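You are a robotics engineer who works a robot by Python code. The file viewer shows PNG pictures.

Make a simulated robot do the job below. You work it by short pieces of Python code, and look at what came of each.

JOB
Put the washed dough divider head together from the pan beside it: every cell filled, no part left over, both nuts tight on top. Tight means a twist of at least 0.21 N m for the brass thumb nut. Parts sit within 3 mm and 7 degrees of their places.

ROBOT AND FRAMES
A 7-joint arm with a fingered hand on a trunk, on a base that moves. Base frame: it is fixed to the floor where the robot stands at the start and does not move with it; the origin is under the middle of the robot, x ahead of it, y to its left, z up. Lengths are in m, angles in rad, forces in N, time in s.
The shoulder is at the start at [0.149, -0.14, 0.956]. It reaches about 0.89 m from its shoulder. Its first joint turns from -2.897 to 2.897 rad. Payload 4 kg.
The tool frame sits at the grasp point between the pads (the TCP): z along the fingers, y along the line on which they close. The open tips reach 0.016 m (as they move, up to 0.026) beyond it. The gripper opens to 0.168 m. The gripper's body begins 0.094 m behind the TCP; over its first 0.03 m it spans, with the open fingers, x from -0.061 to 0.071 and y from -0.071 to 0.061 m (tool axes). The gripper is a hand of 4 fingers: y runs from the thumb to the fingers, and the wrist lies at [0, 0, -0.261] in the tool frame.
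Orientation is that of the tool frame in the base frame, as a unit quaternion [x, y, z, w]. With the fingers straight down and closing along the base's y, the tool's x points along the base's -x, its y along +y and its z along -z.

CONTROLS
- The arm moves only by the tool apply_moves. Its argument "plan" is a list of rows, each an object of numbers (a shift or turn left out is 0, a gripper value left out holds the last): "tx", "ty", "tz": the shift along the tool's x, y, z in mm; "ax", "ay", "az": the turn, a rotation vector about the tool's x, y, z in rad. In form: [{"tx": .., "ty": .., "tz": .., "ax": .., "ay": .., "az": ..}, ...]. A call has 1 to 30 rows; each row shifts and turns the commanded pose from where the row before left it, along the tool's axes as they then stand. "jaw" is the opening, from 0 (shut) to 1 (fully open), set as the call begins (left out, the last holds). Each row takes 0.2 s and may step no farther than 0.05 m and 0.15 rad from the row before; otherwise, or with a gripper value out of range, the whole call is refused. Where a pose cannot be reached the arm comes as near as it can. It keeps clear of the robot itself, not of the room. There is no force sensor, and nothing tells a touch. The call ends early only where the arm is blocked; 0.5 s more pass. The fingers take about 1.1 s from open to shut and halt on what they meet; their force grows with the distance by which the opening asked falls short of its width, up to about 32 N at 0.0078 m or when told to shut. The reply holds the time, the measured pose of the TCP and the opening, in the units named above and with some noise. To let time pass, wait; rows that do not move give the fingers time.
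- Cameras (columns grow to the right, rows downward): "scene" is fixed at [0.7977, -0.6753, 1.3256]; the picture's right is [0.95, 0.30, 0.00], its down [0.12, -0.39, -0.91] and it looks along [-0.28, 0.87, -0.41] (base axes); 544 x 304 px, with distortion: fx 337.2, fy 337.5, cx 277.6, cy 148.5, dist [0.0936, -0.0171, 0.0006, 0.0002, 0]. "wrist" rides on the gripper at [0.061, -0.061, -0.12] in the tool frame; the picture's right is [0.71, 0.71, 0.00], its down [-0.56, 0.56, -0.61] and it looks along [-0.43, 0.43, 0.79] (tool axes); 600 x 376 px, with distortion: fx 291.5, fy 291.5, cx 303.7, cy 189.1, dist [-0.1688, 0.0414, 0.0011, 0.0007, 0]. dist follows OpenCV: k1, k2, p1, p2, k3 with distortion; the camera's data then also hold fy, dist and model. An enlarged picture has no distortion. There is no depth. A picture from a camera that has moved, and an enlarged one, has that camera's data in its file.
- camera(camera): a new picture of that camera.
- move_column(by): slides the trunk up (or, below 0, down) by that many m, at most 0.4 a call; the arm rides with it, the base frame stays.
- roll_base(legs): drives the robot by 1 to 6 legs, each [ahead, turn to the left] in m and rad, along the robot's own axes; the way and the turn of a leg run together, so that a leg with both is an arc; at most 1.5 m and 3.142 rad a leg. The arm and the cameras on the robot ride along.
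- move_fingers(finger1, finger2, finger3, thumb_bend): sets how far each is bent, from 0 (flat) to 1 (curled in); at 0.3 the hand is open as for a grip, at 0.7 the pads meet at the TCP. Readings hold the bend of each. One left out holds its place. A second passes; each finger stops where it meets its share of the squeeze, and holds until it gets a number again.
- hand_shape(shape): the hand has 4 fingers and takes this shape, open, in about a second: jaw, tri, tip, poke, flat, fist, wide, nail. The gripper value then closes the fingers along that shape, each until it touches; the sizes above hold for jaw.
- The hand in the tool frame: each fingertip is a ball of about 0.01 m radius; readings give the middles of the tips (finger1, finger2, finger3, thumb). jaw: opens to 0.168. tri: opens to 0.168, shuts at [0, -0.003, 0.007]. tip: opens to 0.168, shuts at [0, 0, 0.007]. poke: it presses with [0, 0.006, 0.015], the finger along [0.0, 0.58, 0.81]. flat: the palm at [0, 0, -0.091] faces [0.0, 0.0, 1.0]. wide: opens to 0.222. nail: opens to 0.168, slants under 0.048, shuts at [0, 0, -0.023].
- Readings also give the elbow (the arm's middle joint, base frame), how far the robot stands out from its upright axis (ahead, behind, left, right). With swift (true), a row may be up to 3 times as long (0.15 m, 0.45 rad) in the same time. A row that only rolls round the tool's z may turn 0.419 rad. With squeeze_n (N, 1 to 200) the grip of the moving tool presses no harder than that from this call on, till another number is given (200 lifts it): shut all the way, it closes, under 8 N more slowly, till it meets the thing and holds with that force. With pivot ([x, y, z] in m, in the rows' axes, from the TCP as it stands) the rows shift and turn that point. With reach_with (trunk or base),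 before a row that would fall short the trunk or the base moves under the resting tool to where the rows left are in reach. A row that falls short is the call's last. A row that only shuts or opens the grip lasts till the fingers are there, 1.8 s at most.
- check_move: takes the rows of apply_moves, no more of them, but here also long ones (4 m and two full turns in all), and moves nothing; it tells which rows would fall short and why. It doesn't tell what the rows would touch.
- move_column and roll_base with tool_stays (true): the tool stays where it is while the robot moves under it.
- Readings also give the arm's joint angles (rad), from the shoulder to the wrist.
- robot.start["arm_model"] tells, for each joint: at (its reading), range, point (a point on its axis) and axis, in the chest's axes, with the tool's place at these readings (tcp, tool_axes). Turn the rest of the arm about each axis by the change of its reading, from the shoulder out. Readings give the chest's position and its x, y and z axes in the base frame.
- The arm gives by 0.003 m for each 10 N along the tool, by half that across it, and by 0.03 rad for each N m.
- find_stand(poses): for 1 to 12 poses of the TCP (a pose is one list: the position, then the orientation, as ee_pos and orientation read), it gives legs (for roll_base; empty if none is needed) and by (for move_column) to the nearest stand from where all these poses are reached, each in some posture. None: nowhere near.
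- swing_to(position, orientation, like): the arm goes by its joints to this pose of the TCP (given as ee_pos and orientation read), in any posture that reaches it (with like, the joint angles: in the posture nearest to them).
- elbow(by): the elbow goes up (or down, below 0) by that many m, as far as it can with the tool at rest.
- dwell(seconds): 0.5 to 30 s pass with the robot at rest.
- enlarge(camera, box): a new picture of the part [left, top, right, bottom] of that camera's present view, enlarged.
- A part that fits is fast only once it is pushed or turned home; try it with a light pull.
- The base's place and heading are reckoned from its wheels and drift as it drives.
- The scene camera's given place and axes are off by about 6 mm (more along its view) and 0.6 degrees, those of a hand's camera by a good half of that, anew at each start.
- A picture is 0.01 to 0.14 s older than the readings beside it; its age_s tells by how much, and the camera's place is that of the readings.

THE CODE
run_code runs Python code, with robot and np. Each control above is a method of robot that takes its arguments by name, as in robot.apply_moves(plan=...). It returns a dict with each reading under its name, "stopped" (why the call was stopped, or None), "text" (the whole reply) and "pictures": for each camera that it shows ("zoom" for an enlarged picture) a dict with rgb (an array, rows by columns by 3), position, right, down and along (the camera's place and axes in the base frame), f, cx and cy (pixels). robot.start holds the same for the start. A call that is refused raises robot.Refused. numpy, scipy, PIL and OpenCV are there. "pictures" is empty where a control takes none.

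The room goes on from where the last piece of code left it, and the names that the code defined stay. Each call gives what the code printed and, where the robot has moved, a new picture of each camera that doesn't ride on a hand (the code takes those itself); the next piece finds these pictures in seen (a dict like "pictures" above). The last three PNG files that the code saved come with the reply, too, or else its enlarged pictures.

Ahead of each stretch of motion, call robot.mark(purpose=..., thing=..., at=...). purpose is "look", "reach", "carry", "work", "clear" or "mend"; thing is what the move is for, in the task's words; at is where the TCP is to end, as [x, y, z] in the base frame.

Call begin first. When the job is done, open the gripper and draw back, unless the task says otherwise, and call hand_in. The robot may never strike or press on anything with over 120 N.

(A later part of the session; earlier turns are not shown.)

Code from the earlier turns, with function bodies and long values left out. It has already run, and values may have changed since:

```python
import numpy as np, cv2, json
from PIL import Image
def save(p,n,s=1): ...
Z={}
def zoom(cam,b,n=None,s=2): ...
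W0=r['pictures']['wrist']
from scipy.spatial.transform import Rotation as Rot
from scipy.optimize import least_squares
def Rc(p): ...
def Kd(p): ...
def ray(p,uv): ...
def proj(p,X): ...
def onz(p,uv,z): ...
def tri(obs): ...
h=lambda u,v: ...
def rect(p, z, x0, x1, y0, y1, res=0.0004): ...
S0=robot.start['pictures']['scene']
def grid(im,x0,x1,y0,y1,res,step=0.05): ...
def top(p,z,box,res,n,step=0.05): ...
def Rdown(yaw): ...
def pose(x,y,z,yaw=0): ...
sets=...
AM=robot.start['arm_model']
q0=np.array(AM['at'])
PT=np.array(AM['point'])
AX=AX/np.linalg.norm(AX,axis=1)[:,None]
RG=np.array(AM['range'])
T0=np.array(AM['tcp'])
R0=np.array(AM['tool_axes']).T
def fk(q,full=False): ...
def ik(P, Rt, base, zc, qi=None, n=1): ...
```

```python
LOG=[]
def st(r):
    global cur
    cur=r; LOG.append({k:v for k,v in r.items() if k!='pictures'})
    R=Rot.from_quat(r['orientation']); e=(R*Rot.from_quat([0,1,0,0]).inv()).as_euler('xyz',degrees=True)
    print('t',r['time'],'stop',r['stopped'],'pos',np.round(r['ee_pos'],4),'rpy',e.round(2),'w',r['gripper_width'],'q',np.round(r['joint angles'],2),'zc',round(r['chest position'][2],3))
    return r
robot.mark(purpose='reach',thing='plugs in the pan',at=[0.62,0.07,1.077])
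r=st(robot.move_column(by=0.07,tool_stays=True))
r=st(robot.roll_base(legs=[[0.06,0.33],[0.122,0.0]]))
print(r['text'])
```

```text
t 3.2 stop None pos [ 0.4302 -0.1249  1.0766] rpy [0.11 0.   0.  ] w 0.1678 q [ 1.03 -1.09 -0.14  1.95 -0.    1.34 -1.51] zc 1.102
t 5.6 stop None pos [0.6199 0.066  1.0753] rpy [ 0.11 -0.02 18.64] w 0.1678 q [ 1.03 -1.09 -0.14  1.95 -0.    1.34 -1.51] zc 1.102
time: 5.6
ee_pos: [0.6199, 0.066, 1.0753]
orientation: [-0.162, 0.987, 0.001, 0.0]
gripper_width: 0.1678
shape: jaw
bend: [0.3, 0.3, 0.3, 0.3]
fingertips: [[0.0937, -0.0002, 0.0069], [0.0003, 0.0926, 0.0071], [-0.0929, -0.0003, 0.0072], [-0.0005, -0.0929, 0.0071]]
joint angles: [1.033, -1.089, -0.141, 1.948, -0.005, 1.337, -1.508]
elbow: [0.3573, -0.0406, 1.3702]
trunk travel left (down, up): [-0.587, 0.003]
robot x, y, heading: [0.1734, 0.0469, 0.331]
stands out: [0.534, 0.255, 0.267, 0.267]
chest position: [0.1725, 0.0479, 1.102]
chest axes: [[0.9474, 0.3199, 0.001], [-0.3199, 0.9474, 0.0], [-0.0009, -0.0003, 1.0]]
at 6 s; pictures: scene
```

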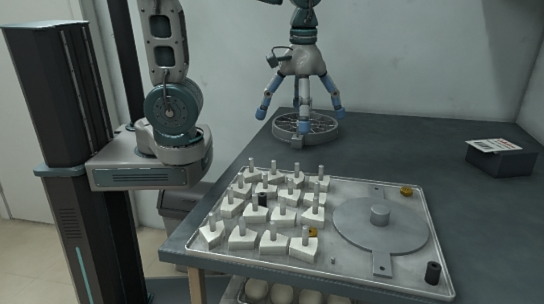

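```python
def cam(name='wrist',n=None,s=2):
    r=robot.camera(camera=name);p=r['pictures'][name]
    p['r']={k:v for k,v in r.items() if k!='pictures'}
    if n: save(p,n+'.png',s)
    return p
W1=cam('wrist','w1')
print(W1['r'].keys())
for i in range(5):
    p=cam(); print(p['position'],p['right'],p['along'],p['r'].get('ee_pos'),p['r'].get('orientation'))
print(proj(W1,[[0.535,0.495,0.9],[0.48,0.09,0.928],[0.67,0.1,0.928]]))
```

```text
dict_keys(['stopped', 'text', 'taken'])
[ 0.582  -0.0108  1.1953] [-0.8962  0.4437 -0.001 ] [ 0.2736  0.5509 -0.7884] None None
[ 0.582  -0.0108  1.1953] [-0.8962  0.4437 -0.001 ] [ 0.2736  0.5509 -0.7884] None None
[ 0.582  -0.0108  1.1953] [-0.8962  0.4437 -0.001 ] [ 0.2736  0.5509 -0.7884] None None
[ 0.582  -0.0108  1.1953] [-0.8962  0.4437 -0.001 ] [ 0.2736  0.5509 -0.7884] None None
[ 0.582  -0.0108  1.1953] [-0.8962  0.4437 -0.001 ] [ 0.2736  0.5509 -0.7884] None None
[[450.74941711 277.07320739]
 [455.78369491  45.83628894]
 [274.93966056 135.00643664]]
at 6 s; pictures: w1.png
```

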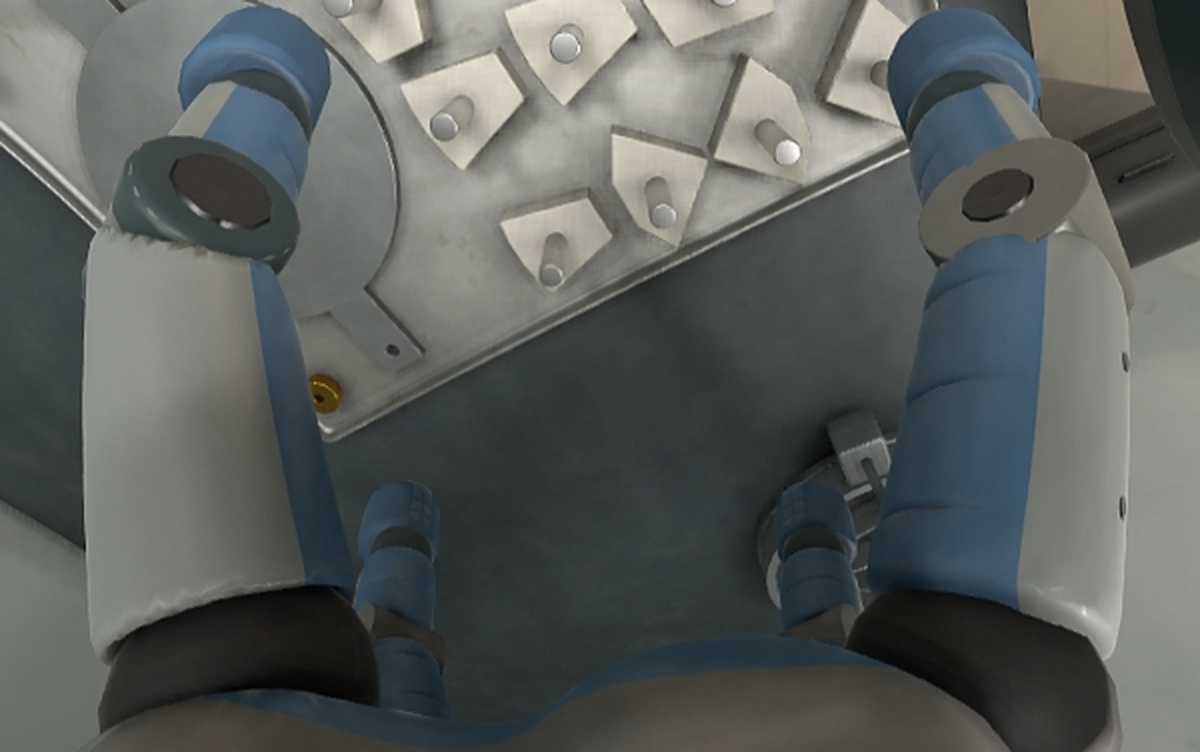

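```python
src=r'''
import numpy as np, cv2
from scipy.ndimage import map_coordinates, gaussian_filter
from scipy.spatial.transform import Rotation as Rot
def rv(v): return cv2.Rodrigues(np.asarray(v,float))[0]
def rz(a): c,s=np.cos(a),np.sin(a); return np.array([[c,-s,0],[s,c,0],[0,0,1.]])
def ortho(M):
    U,S,Vt=np.linalg.svd(M); return U@Vt
def outer_poly(sh,na=6):
    rin,rout,g,rs=sh; a=np.radians(15)
    yi=(rin*np.sin(a)-g)/np.cos(a); b=a-np.arcsin(g/rout)
    t=np.linspace(-b,b,na+1)
    P=np.r_[[[rin,-yi]],np.c_[rout*np.cos(t),rout*np.sin(t)],[[rin,yi]]]
    return P-[rs,0]
def inner_poly(sh):
    g,ap,rs=sh; r=ap/np.cos(np.radians(15)); c30,s30=np.cos(np.pi/6),.5
    # side line: x sin45 - y cos45 = g ; chord: x c30 + y s30 = ap
    e=np.linalg.solve([[np.sqrt(.5),-np.sqrt(.5)],[c30,s30]],[g,ap])
    P=np.array([[g*np.sqrt(2),0],[e[0],-e[1]],[ap,-r*np.sin(np.radians(15))],[ap,r*np.sin(np.radians(15))],e])
    return P-[rs,0]
def seg_prism(C,X,poly,z0,z1,eps=3e-4):
    # local frame; True where the segment C->X goes through the convex prism
    D=X-C; t0=np.zeros(len(X)); t1=np.ones(len(X))
    E=np.roll(poly,-1,0)-poly; N=np.c_[E[:,1],-E[:,0]]; N/=np.linalg.norm(N,axis=1)[:,None]
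    pl=[(np.r_[n,0],n@p-eps) for n,p in zip(N,poly)]+[(np.array([0,0,1.]),z1-eps),(np.array([0,0,-1.]),-z0-eps)]
    for n,d in pl:
        den=D@n; num=d-C@n
        with np.errstate(divide='ignore',invalid='ignore'): t=num/den
        t1=np.where(den>0,np.minimum(t1,t),t1); t0=np.where(den<0,np.maximum(t0,t),t0)
    return t0<t1
def circ(r,n=16):
    t=np.arange(n)*2*np.pi/n; return np.c_[r*np.cos(t),r*np.sin(t)]
def pj(c,X):
    R,p,f,fy,cx,cy,d=c
    q=(X-p)@R; x=q[:,0]/q[:,2]; y=q[:,1]/q[:,2]
    if d is not None:
        r2=x*x+y*y; k=1+d[0]*r2+d[1]*r2*r2
        x,y=x*k+2*d[2]*x*y+d[3]*(r2+2*x*x),y*k+d[2]*(r2+2*y*y)+2*d[3]*x*y
    return np.c_[f*x+cx,fy*y+cy]
def gray(p):
    if 'g' not in p: p['g']=gaussian_filter(np.log(p['rgb'].astype(float).mean(2)+25),0.6)
    return p['g']
def search(p,U,T,w,mode='edge',sig=None):
    g=gray(p); N=np.c_[-T[:,1],T[:,0]]; s=np.arange(-w-1,w+1.01,0.5)
    prof=0
    for a in (-1.5,0,1.5):
        Q=U[:,None,:]+s[None,:,None]*N[:,None,:]+a*T[:,None,:]
        prof=prof+map_coordinates(g,[Q[...,1],Q[...,0]],order=1,mode='nearest')/3
    G=np.abs(prof[:,4:]-prof[:,:-4])/2; ss=s[2:-2]
    Gw=G*np.exp(-ss**2/(2*(sig or w)**2))
    k=np.clip(Gw.argmax(1),1,len(ss)-2); i=np.arange(len(U))
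    a,b,c=G[i,k-1],G[i,k],G[i,k+1]
    den=a-2*b+c; off=np.where(den<-1e-9,0.5*(a-c)/np.where(den<-1e-9,den,-1),0)
    ok=(b>=a)&(b>=c)
    return ss[k]+0.5*np.clip(off,-1,1),np.where(ok,b,0),N
def plug_samples(poly,hb,hs,rs,Cl,ns=7):
    # local samples (z=0 at the bottom); Cl camera in the local frame. -> points, tangents, facing flag, kind
    X=[];T=[];V=[];K=[]
    n=len(poly); E=np.roll(poly,-1,0)-poly; L=np.linalg.norm(E,axis=1); Nn=np.c_[E[:,1],-E[:,0]]/L[:,None]
    face=((Cl[:2]-poly)*Nn).sum(1)/np.linalg.norm(Cl[:2]-poly,axis=1)
    for i in range(n):
        m=2 if L[i]<0.015 else (5 if L[i]<0.04 else 8)
        t=(np.arange(m)+.5)/m if m==2 else np.linspace(.1,.9,m)
        P=poly[i]+t[:,None]*E[i]; tt=np.tile(np.r_[E[i]/L[i],0],(m,1))
        X+= [np.c_[P,np.full(m,hb)],np.c_[P,np.zeros(m)]];T+=[tt,tt];V+=[np.full(m,face[i]<0 or face[i]>.2),np.full(m,face[i]>.2)];K+=[np.full(m,0 if face[i]<0 else 1),np.full(m,2)]
        sharp=Nn[i]@Nn[i-1]<0.95
        X.append(np.c_[np.tile(poly[i],(3,1)),hb*np.array([.25,.5,.75])]);T.append(np.tile([0,0,1.],(3,1)));V.append(np.full(3,sharp and max(face[i],face[i-1])>.2));K.append(np.full(3,3))
    a0=np.arctan2(Cl[1],Cl[0]); d=np.hypot(Cl[0],Cl[1]); da=np.arccos(min(rs/d,1))
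    for sg in (-1,1):
        zz=np.linspace(hb+.004,hs-.004,7)
        X.append(np.c_[np.tile(rs*np.array([np.cos(a0+sg*da),np.sin(a0+sg*da)]),(7,1)),zz]);T.append(np.tile([0,0,1.],(7,1)));V.append(np.ones(7,bool));K.append(np.full(7,4))
    t=a0+np.linspace(-1.1,1.1,6)
    X.append(np.c_[rs*np.cos(t),rs*np.sin(t),np.full(6,hb)]);T.append(np.c_[-np.sin(t),np.cos(t),0*t]);V.append(np.ones(6,bool));K.append(np.full(6,5))
    t=t+np.pi
    X.append(np.c_[(rs-.0003)*np.cos(t),(rs-.0003)*np.sin(t),np.full(6,hs-.0003)]);T.append(np.c_[-np.sin(t),np.cos(t),0*t]);V.append(np.ones(6,bool));K.append(np.full(6,6))
    return np.vstack(X),np.vstack(T),np.concatenate(V),np.concatenate(K)
'''
open('/workdir/runs/start0/vis.py','w').write(src); exec(src)
VIEWS=[]
def addview(p,grp,pid=None,mask=None):
    p['grp']=grp;p['pid']=pid;p['Rn']=ortho(Rc(p).T);p['mask']=mask;VIEWS.append(p);return p
for b in ([195,205,285,256],[245,212,335,263],[210,175,300,226],[255,180,345,231],[225,153,315,204],[255,155,345,206]):
    addview(zoom('scene',b),'scene')
for k in ('w1','w2','w3'): addview(Z[k],'wrist',0)
for b in ([155,0,305,94],[235,50,385,150],[310,0,460,94]):
    addview(zoom('wrist',b),'wrist',1)
Z['lug1']=zoom('wrist',[380,190,480,260]);Z['nut1']=zoom('wrist',[140,140,240,230])
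for i,p in enumerate(VIEWS[-3:]): save(p,'v%d.png'%i,1)
```

```text
at 6 s; pictures: v0.png, v1.png, v2.png
```

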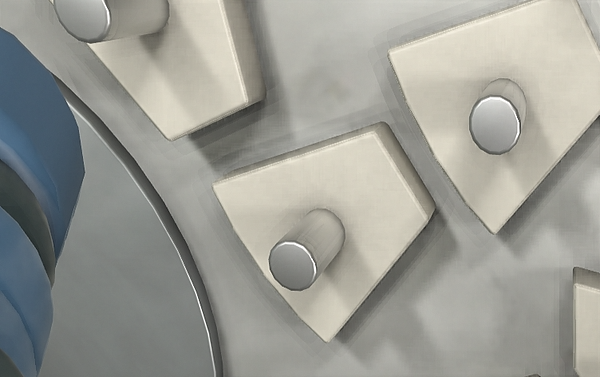

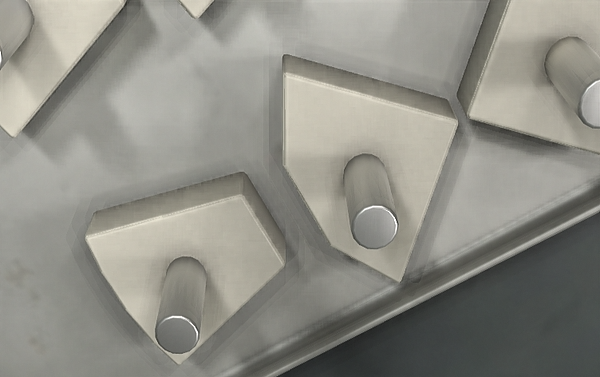

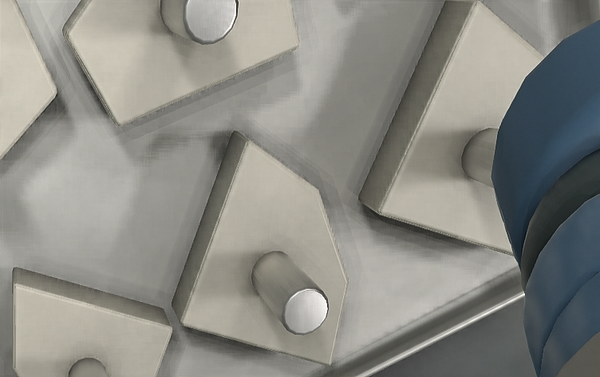

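```python
src2=r'''
import copy
from PIL import Image
def camof(p,S):
    Rn=p['Rn'];pn=np.array(p['position'],float)
    if p['grp']=='scene':
        d=S['scene'];R=Rn@rv(d[3:]);c=pn+d[:3]
    else:
        d=S['he'];R=Rn@rv(d[3:]);c=pn+Rn@d[:3]
        k='pose%s'%p['pid']
        if k in S:
            e=S[k];R=rv(e[3:])@R;c=c+e[:3]
    return (R,c,p['f'],p.get('fy',p['f']),p['cx'],p['cy'],p.get('dist'))
def polyof(kind,S): return inner_poly(S['shi']) if kind=='i' else outer_poly(S['sho'])
def flat(S,keys): return np.concatenate([S[k] for k in keys])
def solve(S,terms,prior,free,iters=4,scale=1.0):
    # terms: list of (fun(S)->res, deps); Gauss-Newton with Cauchy weights
    off={};n=0
    for k in free: off[k]=n;n+=len(S[k])
    for it in range(iters):
        H=np.zeros((n,n));b=np.zeros(n);allr=[]
        for fun,deps in terms:
            r=fun(S);allr.append(r)
            if len(r)==0: continue
            w=1/(1+(r/scale)**2);cols=[];idx=[]
            for k in deps:
                if k not in off: continue
                for j in range(len(S[k])):
                    o=S[k][j];S[k][j]=o+1e-6;cols.append((fun(S)-r)/1e-6);S[k][j]=o;idx.append(off[k]+j)
            if not idx: continue
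            J=np.array(cols).T
            H[np.ix_(idx,idx)]+=J.T@(J*w[:,None]);b[idx]+=J.T@(w*r)
        for k in free:
            m,s=prior.get(k,(S[k],np.full(len(S[k]),0.1)));i=np.arange(off[k],off[k]+len(S[k]))
            H[i,i]+=1/np.array(s)**2;b[i]+=(S[k]-m)/np.array(s)**2
        d=-np.linalg.solve(H,b)
        for k in free: S[k]=S[k]+d[off[k]:off[k]+len(S[k])]
    C=np.linalg.inv(H);sd={k:np.sqrt(np.diag(C))[off[k]:off[k]+len(S[k])] for k in free}
    return np.concatenate(allr),sd
def camdeps(p): return ['scene'] if p['grp']=='scene' else ['he','pose%s'%p['pid']]
def bluemask(p):
    a=p['rgb'].astype(float);m=(a[...,2]>a[...,0]*1.25+6)&(a[...,2]>a[...,1]*1.08)
    m=cv2.morphologyEx(m.astype(np.uint8),cv2.MORPH_OPEN,np.ones((3,3),np.uint8))
    return cv2.dilate(m,np.ones((13,13),np.uint8))>0
def inimg(p,U,m=6):
    H,W=p['rgb'].shape[:2];ok=(U[:,0]>m)&(U[:,0]<W-m)&(U[:,1]>m)&(U[:,1]<H-m)
    if p.get('mask') is None: p['mask']=bluemask(p)
    i=np.clip(np.nan_to_num(U).round().astype(int),0,[W-1,H-1]);return ok&~p['mask'][i[:,1],i[:,0]]
def edge_term(p,fun,deps,S,ok,w,thr=0.02,sigma=1.0):
    # fun(S,c)->(X,T) world
    c=camof(p,S);X,T=fun(S,c);U=pj(c,X);ok=ok&inimg(p,U)&((X-c[1])@c[0][:,2]>0.02)
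    if ok.sum()<3: return None
    t=pj(c,X[ok]+1e-4*T[ok])-U[ok];t/=np.linalg.norm(t,axis=1)[:,None]+1e-12
    s,g,N=search(p,U[ok],t,w);good=g>thr
    idx=np.where(ok)[0][good];M=(U[ok]+s[:,None]*N)[good];N=N[good]
    p.setdefault('dbg',[]).append((U[ok],M))
    def f(S):
        c=camof(p,S);return ((pj(c,fun(S,c)[0][idx])-M)*N).sum(1)/sigma
    return (f,deps+camdeps(p))
def panT(n): return lambda S:(rz(S[n][2]),np.r_[S[n][:2],S['z0'][0]])
def hidden(S,C,X,objs):
    hid=np.zeros(len(X),bool);hb,hs,rs=S['dim']
    for kind,Tf in objs:
        R,t=Tf(S)
        if np.linalg.norm(X.mean(0)-t)>0.22: continue
        Cl=(C-t)@R;Xl=(X-t)@R
        if kind=='s': hid|=seg_prism(Cl,Xl,circ(0.0105),0,0.034);continue
        if kind=='n': hid|=seg_prism(Cl,Xl,circ(0.015),0,0.012);continue
        hid|=seg_prism(Cl,Xl,polyof(kind,S),0,hb)|seg_prism(Cl,Xl,circ(rs),hb,hs)
    return hid
def plug_term(p,kind,Tf,deps,S,objs,w,kinds=None,extra=None,thr=0.02,sigma=1.0):
    def loc(S,c):
        R,t=Tf(S);return plug_samples(polyof(kind,S),*S['dim'],(c[1]-t)@R),R,t
    def fun(S,c):
        (X,T,V,K),R,t=loc(S,c);return X@R.T+t,T@R.T
    c=camof(p,S);(X,T,V,K),R,t=loc(S,c);Xw=X@R.T+t
    if (t-c[1])@c[0][:,2]<0.03 or not inimg(p,pj(c,Xw)).any(): return None
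    ok=V&~hidden(S,c[1],Xw,objs)
    if kinds is not None: ok&=np.isin(K,kinds)
    if extra is not None: ok&=extra(c,Xw,X,K)
    return edge_term(p,fun,deps+['dim','shi' if kind=='i' else 'sho'],S,ok,w,thr,sigma)
def show(ps,n,s=2,cols=1):
    ims=[]
    for p in ps:
        im=cv2.resize(p['rgb'],None,fx=s,fy=s,interpolation=cv2.INTER_CUBIC)
        for U,M in p.get('dbg',[]):
            for u in M: cv2.circle(im,tuple((((u+.5)*s-.5)*16).astype(int).tolist()),24,(0,255,0),-1,cv2.LINE_AA,4)
            for u in U: cv2.circle(im,tuple((((u+.5)*s-.5)*16).astype(int).tolist()),16,(255,0,0),-1,cv2.LINE_AA,4)
        ims.append(im)
    W=max(i.shape[1] for i in ims);H=max(i.shape[0] for i in ims);rows=-(-len(ims)//cols)
    out=np.zeros((rows*H,cols*W,3),np.uint8)
    for k,i in enumerate(ims): out[k//cols*H:k//cols*H+i.shape[0],k%cols*W:k%cols*W+i.shape[1]]=i
    Image.fromarray(out).save(n+'.png')
def pt_term(p,fun,deps,uv,sigma=1.0):
    uv=np.array(uv,float)
    return (lambda S:(pj(camof(p,S),np.atleast_2d(fun(S)))-uv).ravel()/sigma,deps+camdeps(p))
'''
open('/workdir/runs/start0/vis2.py','w').write(src2); exec(src2)
init=dict(A1=(.481,.092,186),A2=(.545,.096,184),A3=(.610,.100,4),A4=(.673,.104,4),B1=(.486,.003,4),B2=(.546,.021,188),B3=(.615,.011,4),B4=(.681,.016,4),
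C1=(.492,-.071,94),C2=(.557,-.081,184),C3=(.622,-.076,184),C4=(.690,-.050,274),D1=(.499,-.172,4),D2=(.563,-.168,184),D3=(.627,-.164,184),D4=(.690,-.160,4))
KIND={k:('i' if k in('A1','A2','A3','D1') else 'o') for k in init}
S={k:np.array([v[0],v[1],np.radians(v[2])]) for k,v in init.items()}
S.update(scene=np.zeros(6),he=np.zeros(6),pose0=np.zeros(6),pose1=np.zeros(6),z0=np.array([.868]),dim=np.array([.02,.06,.006]),sho=np.array([.058,.110,.002,.086]),shi=np.array([.002,.054,.034]))
PR=dict(scene=(np.zeros(6),[.006]*3+[.01]*3),he=(np.zeros(6),[.003]*3+[.006]*3),pose0=(np.zeros(6),[.004,.004,.0005,.001,.001,.01]),pose1=(np.zeros(6),[.0003]*3+[.001]*3))
for k in ('p1','p2'): Z[k]['grp']='scene';Z[k]['pid']=None;Z[k]['Rn']=ortho(Rc(Z[k]).T)
stop_=lambda n:(lambda S:np.r_[S[n][:2],S['z0'][0]+S['dim'][1]])
pk=[(Z['p1'],dict(D1=h(260,132),D2=h(561,178),D3=h(875,222))),
(Z['p2'],dict(A1=h(267,80),A2=h(483,104),A3=h(705,127),A4=h(935,151),B1=h(167,222),B2=h(403,223),B3=h(645,277),B4=h(895,306),C1=h(71,360),C2=h(305,423),C3=h(571,459),C4=h(882,447))),
(Z['w1'],dict(D1=h(387,319),D2=h(247,518),D3=h(134,680),C2=h(552,709),C1=h(749,587),B1=h(955,737))),
(Z['w2'],dict(C1=h(347,165),C2=h(129,301),B1=h(577,331),B2=h(445,487),B3=h(253,591),B4=h(125,695),A1=h(803,497),A2=h(627,613),A3=h(474,713))),
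(Z['w3'],dict(C3=h(566,223),A4=h(886,544),D3=h(276,64))),
(VIEWS[-3],dict(B4=(294,266),B3=(495,125))),(VIEWS[-2],dict(A4=(177,335),A3=(375,227))),(VIEWS[-1],dict(A2=(306,311),B2=(210,19)))]
terms=[pt_term(p,stop_(n),[n,'z0'],uv) for p,d in pk for n,uv in d.items()]
r,sd=solve(S,terms,PR,list(init)+['scene','he','pose0','pose1','z0'],iters=6,scale=3)
print(np.abs(r).max(),r.std())
for k in ('scene','he','pose0','pose1','z0'): print(k,(S[k]*1000).round(1))
objs=[(KIND[n],panT(n)) for n in init]+[('s',lambda S:(np.eye(3),np.array([.5555,-.0296,.868]))),('n',lambda S:(np.eye(3),np.array([.688,-.11,.868])))]
import time
t0=time.time()
for w in (6,4,3,2):
    terms=[]
    for p in VIEWS:
        p['dbg']=[]
        for n in init:
            t=plug_term(p,KIND[n],panT(n),[n,'z0'],S,objs,w)
            if t: terms.append(t)
    r,sd=solve(S,terms,PR,list(init)+['scene','he','pose0','pose1','z0','dim','sho','shi'],iters=2,scale=w/3)
    print(w,len(r),np.median(np.abs(r)),time.time()-t0)
for k in ('scene','he','pose0','pose1','z0','dim','sho','shi'): print(k,(S[k]*1000).round(2),(sd[k]*1000).round(2))
for n in init: print(n,(S[n][:2]*1000).round(1),np.degrees(S[n][2]).round(1))
show([VIEWS[0],VIEWS[4]],'f1');show([VIEWS[7],VIEWS[10]],'f2')
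```

```text
1.0429511302045853 0.3225763552944548
scene [-3.5 -2.4  1.2  4.7  4.5 -1. ]
he [-0.2  0.7  0.9  2.4 -0.1 -4.9]
pose0 [ 1.7  0.6 -0.  -0.1 -0.  -2.4]
pose1 [-0.   0.  -0.  -0.   0.   0.1]
z0 [872.7]
6 4297 0.5348077092809098 5.959965229034424
4 4144 0.41131557814150277 11.118849992752075
3 3907 0.36262070594136814 15.195409774780273
2 3438 0.3129543672753988 19.71995759010315
scene [-4.15 -2.34  2.08  4.09  5.47 -2.16] [3.88 5.11 2.83 0.44 3.9  1.77]
he [-0.49  0.65  1.17  0.18  1.8  -3.79] [2.67 2.67 2.72 1.03 2.75 3.41]
pose0 [ 1.67  0.07 -0.25 -0.13  0.59 -1.65] [2.2  1.92 0.32 0.87 0.86 1.19]
pose1 [ 0.    0.01  0.08  0.29 -0.54  0.13] [0.3  0.3  0.27 0.87 0.87 0.99]
z0 [872.59] [3.79]
dim [19.91 60.94  6.3 ] [0.16 0.47 0.05]
sho [ 52.58 105.48   0.74  81.46] [2.43 2.5  0.62 2.48]
shi [ 2.4  54.07 34.3 ] [0.5  0.76 0.75]
A1 [480.7  88.3] 184.1
A2 [543.9  92.8] 184.1
A3 [607.3  97.4] 4.3
A4 [670.5 102.1] 4.2
B1 [486.9   1.2] 3.9
B2 [546.   18.3] 190.2
B3 [613.5  10.5] 4.2
B4 [676.8  15. ] 4.3
C1 [492.6 -71.2] 91.9
C2 [556.5 -81.1] 184.1
C3 [619.8 -76.5] 184.4
C4 [687.  -50.9] 265.8
D1 [ 499.3 -172.7] 4.0
D2 [ 562.7 -168.1] 183.9
D3 [ 626.  -163.4] 183.7
D4 [ 689.3 -158.9] 3.2
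at 6 s; pictures: f1.png, f2.png
```

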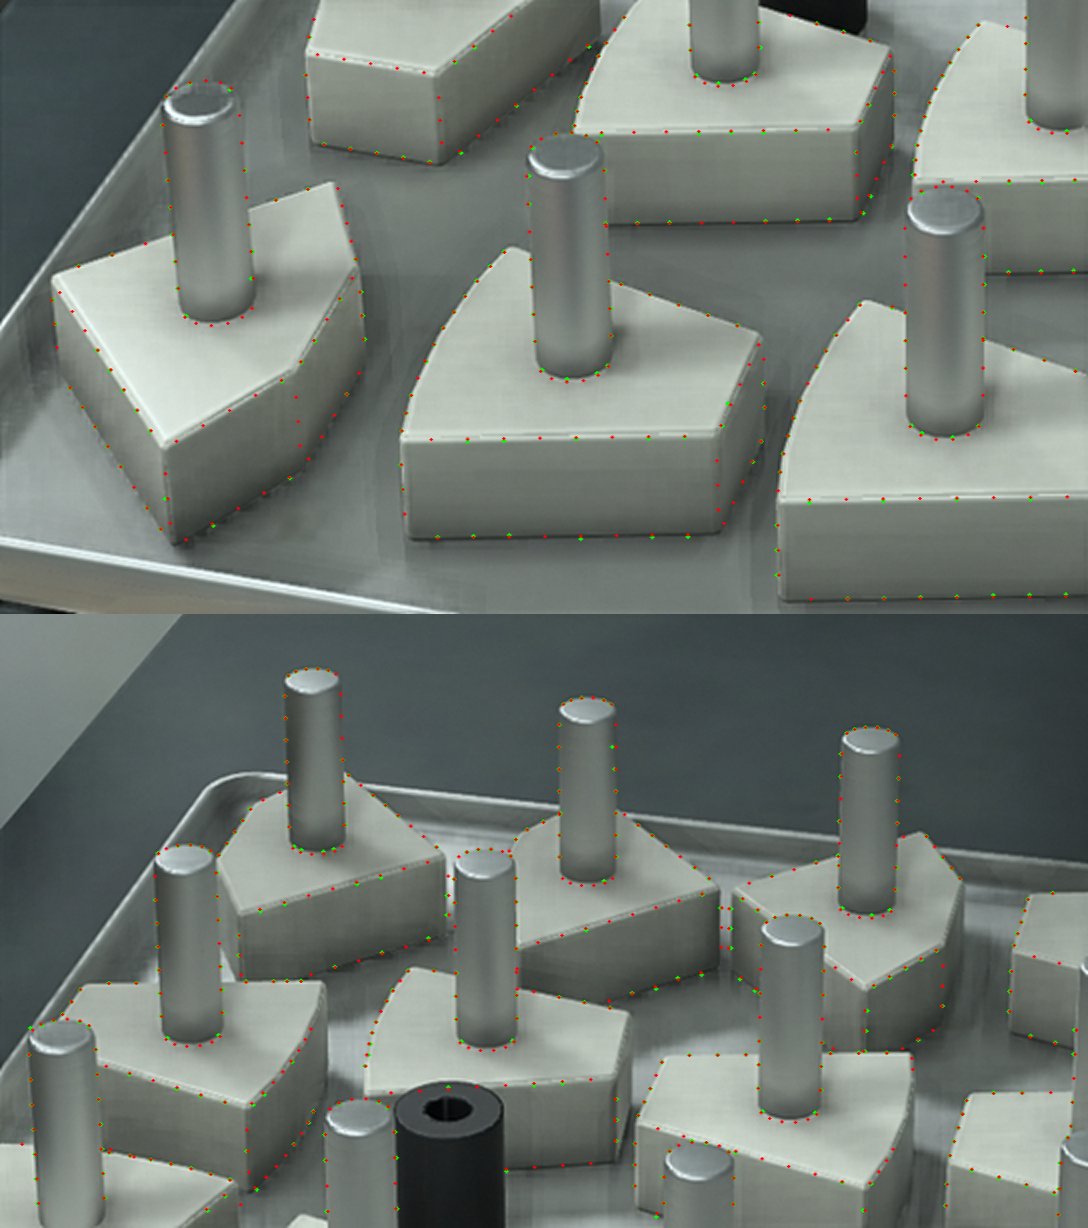

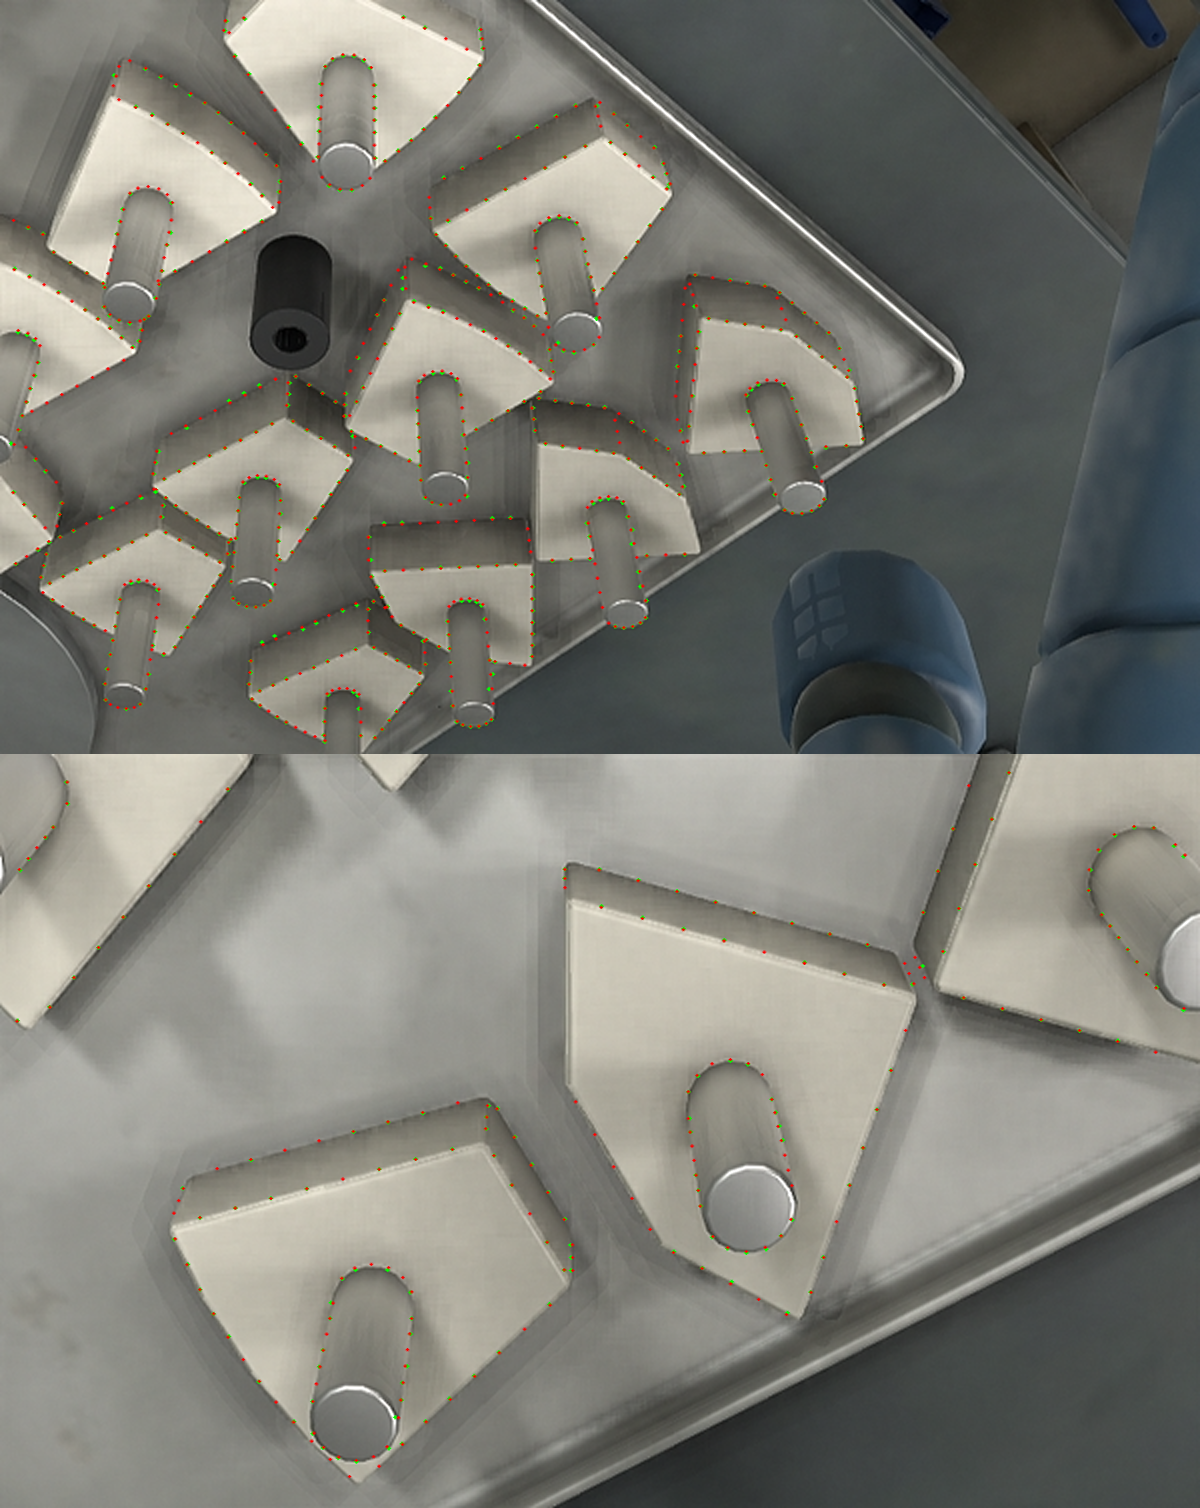

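```python
def toolpose(r): return Rot.from_quat(r['orientation']).as_matrix(),np.array(r['ee_pos'])
def toolpose_cam(p):
    # tool pose from the wrist camera's given pose (finer than the rounded quaternion)
    Rct=np.array([[1,1,0],[0,0,0],[0,0,0]],float)
    return None
def prep(p,grp,pid=None):
    p['grp']=grp;p['pid']=pid;p['Rn']=ortho(Rc(p).T);p['mask']=None;return p
F1=prep(zoom('scene',[250,70,352,128]),'scene')
Rt,pt=toolpose(cur);tips=np.array(cur['fingertips'])@Rt.T+pt
def circ_on(p,X,r,col=(255,0,0),im=None,s=2):
    if im is None: im=cv2.resize(p['rgb'],None,fx=s,fy=s,interpolation=cv2.INTER_CUBIC)
    c=camof(p,S)
    for x in np.atleast_2d(X):
        v=x-c[1];v/=np.linalg.norm(v);a=np.cross(v,[0.1,0.2,1]);a/=np.linalg.norm(a);b=np.cross(v,a)
        t=np.linspace(0,2*np.pi,40);U=pj(c,x+r*(np.outer(np.cos(t),a)+np.outer(np.sin(t),b)))
        cv2.polylines(im,[(((U+.5)*s-.5)*16).astype(np.int32)],False,col,1,cv2.LINE_AA,4)
    return im
Image.fromarray(circ_on(F1,tips,0.01)).save('a.png')
prep(W1,'wrist',1)
Image.fromarray(circ_on(W1,tips,0.01)).save('b.png')
print(np.linalg.inv(Rt)@W1['Rn'],np.linalg.inv(Rt)@(W1['position']-pt))
R0_,p0_=toolpose(robot.start);print(np.linalg.inv(R0_)@ortho(Rc(W0).T),np.linalg.inv(R0_)@(W0['position']-p0_))
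```

```text
[[ 0.70736097 -0.55706713 -0.43510536]
 [ 0.70684913  0.55936575  0.43298299]
 [ 0.00218245 -0.61382911  0.78943591]] [ 0.06042222 -0.0604187  -0.12013903]
[[ 0.70610175 -0.55881584 -0.43490823]
 [ 0.70810927  0.55831739  0.43227647]
 [ 0.00125389 -0.61319372  0.78993157]] [ 0.061      -0.06156428 -0.11792336]
at 6 s; pictures: a.png, b.png
```

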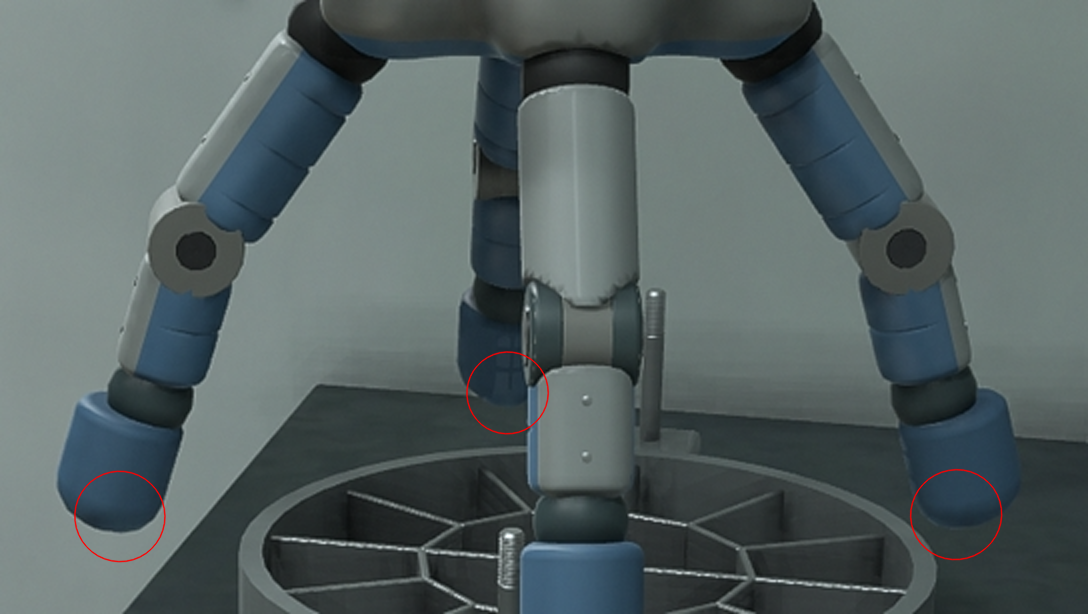

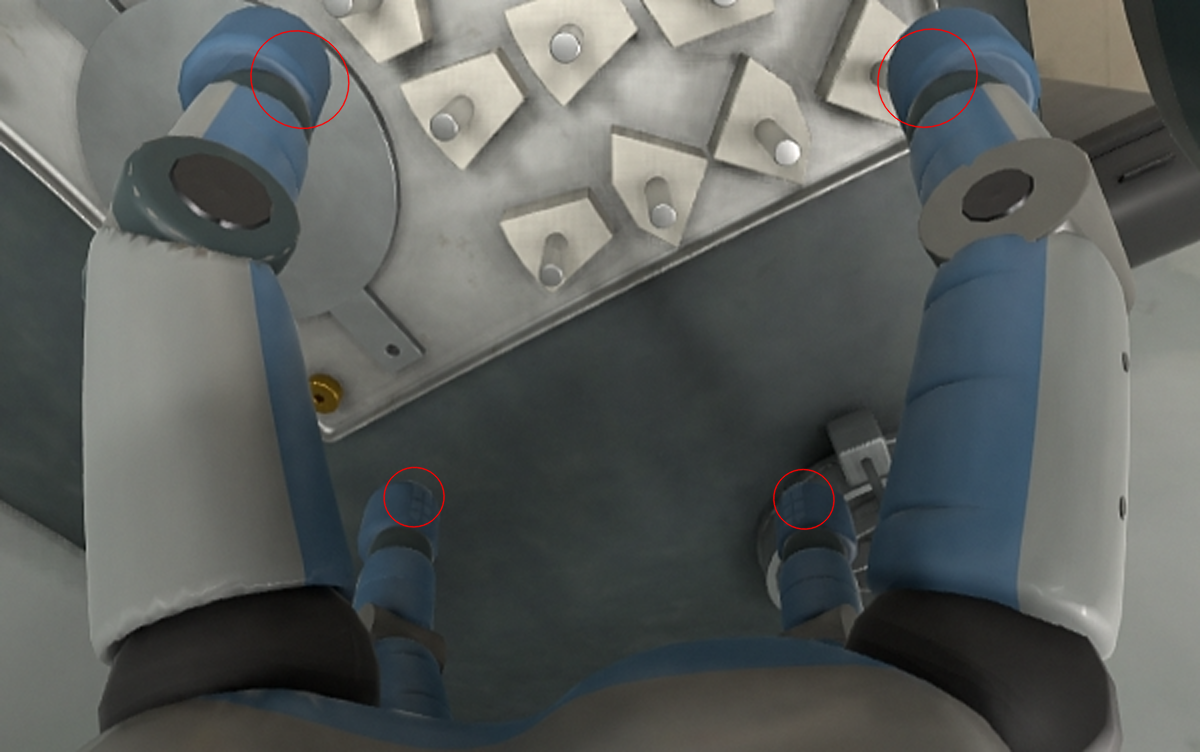

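```python
for i in range(6):
    r=robot.dwell(seconds=0.5);p=cam()
    print(r['time'],r['ee_pos'],r['orientation'],r['joint angles'],r['robot x, y, heading'],p['position'],p['right'],p['along'])
print(p['r'])
```

```text
6.1 [0.6207, 0.0673, 1.0755] [-0.162, 0.987, 0.001, 0.0] [1.033, -1.091, -0.141, 1.948, -0.005, 1.335, -1.508] [0.1733, 0.0469, 0.331] [ 0.5829 -0.011   1.1946] [-0.8963  0.4434  0.0029] [ 0.2708  0.5526 -0.7882]
6.6 [0.6204, 0.0673, 1.0755] [-0.162, 0.987, 0.001, 0.0] [1.033, -1.091, -0.141, 1.948, -0.005, 1.335, -1.508] [0.1732, 0.0469, 0.331] [ 0.5826 -0.011   1.1947] [-0.8964  0.4433  0.0028] [ 0.2709  0.5526 -0.7881]
7.1 [0.6204, 0.0672, 1.0755] [-0.162, 0.987, 0.001, 0.0] [1.033, -1.091, -0.141, 1.948, -0.005, 1.335, -1.508] [0.1731, 0.0469, 0.331] [ 0.5826 -0.011   1.1947] [-0.8963  0.4434  0.0028] [ 0.2709  0.5526 -0.7881]
7.6 [0.6204, 0.0672, 1.0755] [-0.162, 0.987, 0.001, 0.0] [1.033, -1.091, -0.141, 1.948, -0.005, 1.335, -1.508] [0.1732, 0.0469, 0.331] [ 0.5826 -0.011   1.1947] [-0.8963  0.4434  0.0028] [ 0.2709  0.5526 -0.7881]
8.1 [0.6205, 0.0672, 1.0755] [-0.162, 0.987, 0.001, 0.0] [1.033, -1.091, -0.141, 1.948, -0.005, 1.335, -1.508] [0.1732, 0.0469, 0.331] [ 0.5826 -0.011   1.1947] [-0.8963  0.4434  0.0028] [ 0.2709  0.5526 -0.7881]
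8.6 [0.6205, 0.0673, 1.0755] [-0.162, 0.987, 0.001, 0.0] [1.033, -1.091, -0.141, 1.948, -0.005, 1.335, -1.508] [0.1732, 0.0469, 0.331] [ 0.5826 -0.011   1.1947] [-0.8964  0.4433  0.0028] [ 0.2709  0.5526 -0.7881]
{'stopped': None, 'text': 'taken', 'taken': ''}
at 9 s; pictures: scene
```

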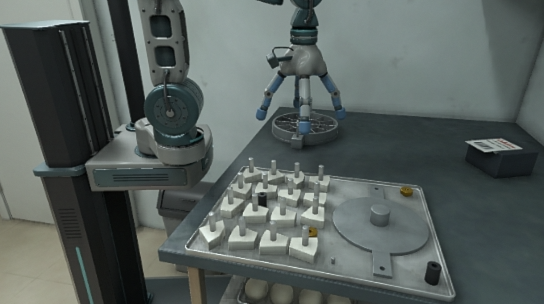

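```python
st(r)
Rt,pt=toolpose(cur);W2=prep(cam(),'wrist',2)
print(np.linalg.inv(Rt)@W2['Rn'],np.linalg.inv(Rt)@(W2['position']-pt))
S['pose2']=np.zeros(6);PR['pose2']=(np.zeros(6),[.002]*3+[.005]*3);PR['pose1']=PR['pose2']
new=[addview(zoom('wrist',b),'wrist',2) for b in ([155,0,305,94],[235,50,385,150],[310,0,460,94])]
for w in (5,3,2):
    terms=[]
    for p in new:
        p['dbg']=[]
        for n in init:
            t=plug_term(p,KIND[n],panT(n),[n,'z0'],S,objs,w)
            if t: terms.append(t)
    r_,sd=solve(S,terms,PR,['pose2'],iters=2,scale=w/3)
print(np.median(np.abs(r_)),(S['pose2']*1000).round(2),(sd['pose2']*1000).round(2))
c1=camof(W1,S);c2=camof(W2,S);print('true change',(c2[1]-c1[1])*1000,Rot.from_matrix(c2[0]@c1[0].T).as_rotvec()*1000)
print('given change',(W2['position']-W1['position'])*1000,Rot.from_matrix(W2['Rn']@W1['Rn'].T).as_rotvec()*1000)
Z['cap1']=prep(zoom('wrist',[450,50,550,130],'cap1',1),'wrist',2);Z['capT']=prep(zoom('wrist',[60,50,160,130],'capT',1),'wrist',2)
F2=prep(zoom('scene',[255,80,345,131],'F2'),'scene')
```

```text
t 8.6 stop None pos [0.6205 0.0673 1.0755] rpy [ 0.11 -0.02 18.64] w 0.1678 q [ 1.03 -1.09 -0.14  1.95 -0.    1.34 -1.51] zc 1.103
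[[ 0.707608   -0.55832701 -0.43308413]
 [ 0.70660333  0.55770474  0.43551941]
 [-0.00162918 -0.61419571  0.78915206]] [ 0.06090196 -0.06184158 -0.11934199]
0.30864358556391586 [-0.03  0.47 -0.05 -1.08 -4.33  0.03] [0.3  0.34 0.14 1.14 0.94 0.33]
true change [ 0.56935076  0.26898047 -0.7326184 ] [ 0.73126309 -0.57779255  0.25680015]
given change [ 0.6 -0.2 -0.6] [2.1061025  3.20995467 0.35426866]
at 9 s; pictures: cap1.png, capT.png, F2.png
```

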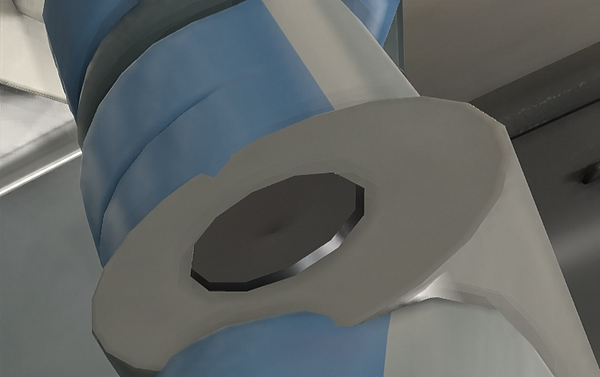

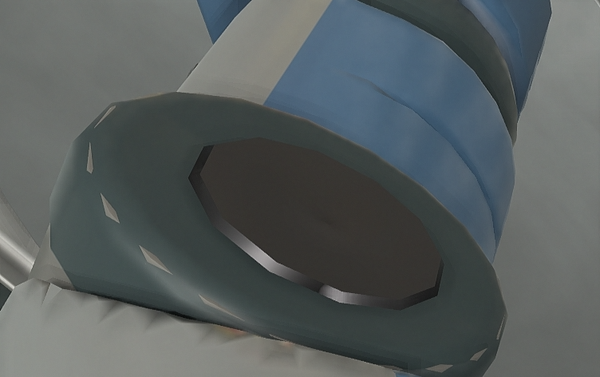

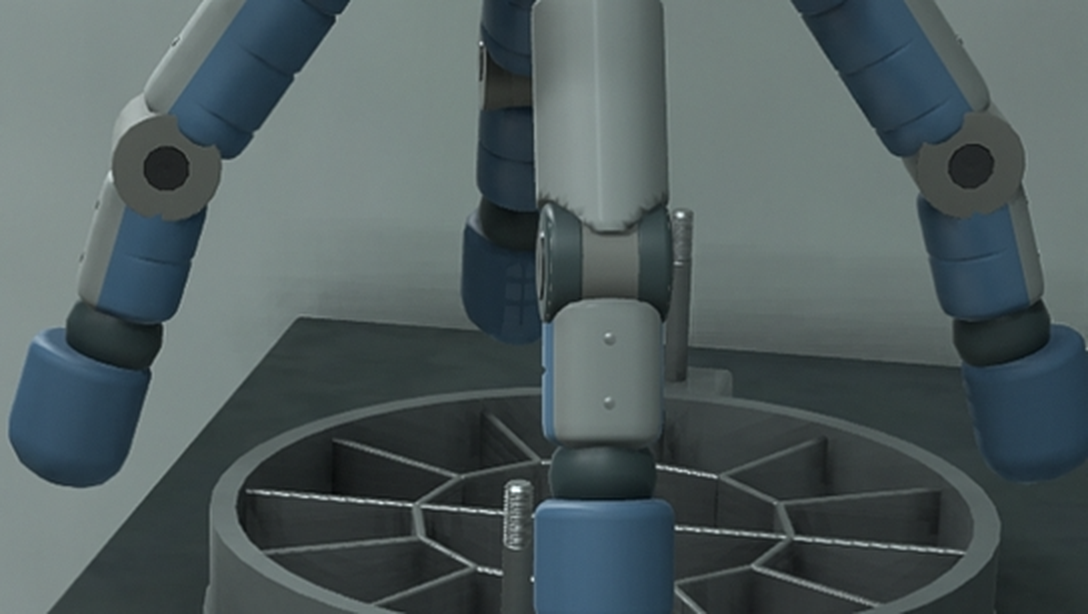

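```python
PRP=(np.zeros(6),[.0006]*3+[.0022]*3)
PR['pose1']=PRP;PR['pose2']=PRP;PR['pose0']=(np.zeros(6),[.004,.004,.0008,.0025,.0025,.01])
# nominal mount
Rm=np.array([[np.sqrt(.5),0,0],[np.sqrt(.5),0,0],[0,0,0.]]);al=np.array([-0.434,0.434,0.7895]);al/=np.linalg.norm(al);Rm[:,2]=al;Rm[:,1]=np.cross(al,Rm[:,0]);pm=np.array([.061,-.061,-.12])
POSE={}
def regpose(pid,p,r):
    POSE[pid]=dict(Rn=ortho(Rc(p).T),pn=np.array(p['position']),r=r); S.setdefault('pose%s'%pid,np.zeros(6)); PR.setdefault('pose%s'%pid,PRP)
def toolT(pid):
    def f(S):
        P=POSE[pid];e=S['pose%s'%pid];R=rv(e[3:])@P['Rn']@Rm.T
        return R,P['pn']+e[:3]-R@pm
    return f
def read_term(pid):
    Rr,pr=toolpose(POSE[pid]['r']);Rr=ortho(Rr)
    def f(S):
        R,p=toolT(pid)(S);return np.r_[(p-pr)/.0007,cv2.Rodrigues(R@Rr.T)[0].ravel()/.002]
    return (f,['pose%s'%pid])
regpose(2,W2,cur);regpose(1,W1,LOG[1])
S['cap']=np.array([.081,.0105,-.053,.013])
def inT(pid,fun):
    def f(S):
        R,p=toolT(pid)(S);return R@fun(S)+p
    return f
FIX=[pt_term(F2,inT(2,lambda S:np.array([S['cap'][0],-S['cap'][1],S['cap'][2]])),['cap','pose2'],h(166,168),1.5),
pt_term(F2,inT(2,lambda S:np.array([-S['cap'][0],-S['cap'][1],S['cap'][2]])),['cap','pose2'],h(971,166),1.5),
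pt_term(Z['cap1'],inT(2,lambda S:np.array([S['cap'][0],-S['cap'][1],S['cap'][2]])),['cap'],(273,228),6),
pt_term(Z['capT'],inT(2,lambda S:np.array([S['cap'][3],-S['cap'][0],S['cap'][2]])),['cap'],(324,216),6),read_term(1),read_term(2)]
# head by points
S['head']=np.array([.535,.49,np.radians(3)]);S['hz']=np.array([.899,.904,.90,.96]);S['hr']=np.array([.0585,.1135,.122,.145,.0035])
def hp(r,a,z):
    def f(S):
        rr=r(S);aa=S['head'][2]+np.radians(a);return np.array([S['head'][0]+rr*np.cos(aa),S['head'][1]+rr*np.sin(aa),z(S)])
    return f
prep(Z['head2'],'scene');HD=['head','hz','hr'];HP=[]
zb=lambda S:S['hz'][0]
for a,uv in {90:(553,254),60:(632,268),30:(689,294),0:(698,325),-30:(663,353),-60:(586,371),-90:(488,371),-120:(400,353),-150:(352,326),180:(344,295),150:(385,268),120:(461,254)}.items():
    HP.append(pt_term(Z['head2'],hp(lambda S:S['hr'][0],a,zb),HD,h(*uv)))
for a,uv in {90:(576,206),60:(731,232),30:(838,280),180:(185,283),150:(266,234),120:(409,207)}.items():
    HP.append(pt_term(Z['head2'],hp(lambda S:S['hr'][1],a,zb),HD,h(*uv)))
for a,k,uv in [(-90,2,(436,463)),(90,2,(590,175)),(-90,3,(441,275)),(90,3,(596,19))]:
    HP.append(pt_term(Z['head2'],hp(lambda S:S['hr'][3],a,lambda S,k=k:S['hz'][k]),HD,h(*uv)))
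prep(Z['lug1'],'wrist',1);save(Z['lug1'],'lug.png',1)
HP.append(pt_term(W1,hp(lambda S:S['hr'][3],-90,lambda S:S['hz'][2]),HD,h(868,462),0.7))
def panterms(views,w,names=None):
    terms=[]
    for p in views:
        p['dbg']=[]
        for n in (names or init):
            t=plug_term(p,KIND[n],panT(n),[n,'z0'],S,objs,w)
            if t: terms.append(t)
    return terms
PT_=panterms(VIEWS,2)
r_,sd=solve(S,PT_+FIX+HP,PR,list(init)+['scene','he','pose0','pose1','pose2','z0','dim','sho','shi','cap']+HD,iters=6,scale=1.5)
for k in ['scene','he','pose0','pose1','pose2','z0','dim','sho','shi','cap','A3']+HD: print(k,(S[k]*1000).round(2),(sd[k]*1000).round(2))
for f,_ in FIX: print(f(S).round(1))
print([f(S).round(1).tolist() for f,_ in HP])
```

```text
scene [-3.22 -2.38  2.46  4.12  5.69 -2.26] [3.23 5.06 2.8  0.38 3.69 1.66]
he [ 0.08  2.3   2.56 -1.23  0.18 -5.3 ] [0.4  1.77 2.14 1.18 2.66 3.24]
pose0 [ 0.37 -0.48 -0.28  0.81  3.09 -1.5 ] [1.55 1.57 0.37 1.22 1.23 1.17]
pose1 [-0.28 -0.31  0.15  0.88  1.22 -0.13] [0.36 0.37 0.32 1.09 1.07 1.05]
pose2 [-0.04  0.32  0.09 -1.04 -1.82 -0.01] [0.37 0.37 0.32 1.08 1.06 1.05]
z0 [871.62] [3.58]
dim [19.88 61.08  6.3 ] [0.14 0.41 0.04]
sho [ 52.03 105.13   0.55  81.06] [2.09 2.15 0.53 2.13]
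shi [ 2.51 54.41 34.59] [0.41 0.64 0.62]
cap [ 76.28  11.17 -56.16  11.57] [0.62 0.84 2.8  0.74]
A3 [607.78  99.97  75.33] [0.48 0.67 4.36]
head [537.59 495.66  55.41] [2.12 5.18 4.44]
hz [902.26 904.   904.17 962.54] [  3.78 100.     3.83   3.49]
hr [ 59.19 113.96 122.   144.54   3.5 ] [  0.53   0.97 100.     1.62 100.  ]
[-1.6 -0.1]
[ 0.1 -0.2]
[-0.4  0.1]
[0.1 0. ]
[ 0.2  0.6  0.5 -0.  -0.4  0.1]
[ 0.5 -0.6 -0.8  0.1 -0.3  0.3]
[[-1.5, -0.1], [0.2, 0.2], [-0.8, 0.2], [0.8, 0.3], [-0.2, 0.5], [-0.7, -0.0], [-0.1, 0.0], [0.4, 0.7], [-1.6, 0.0], [0.2, -0.1], [0.4, 0.3], [-0.2, -0.0], [-0.2, -0.1], [-0.3, 0.0], [0.5, 0.1], [-0.1, -1.1], [1.2, -0.8], [0.3, -0.6], [-0.0, -0.0], [-0.4, 0.1], [0.3, 0.4], [0.2, -0.4], [-0.5, 0.5]]
at 9 s; pictures: lug.png
```

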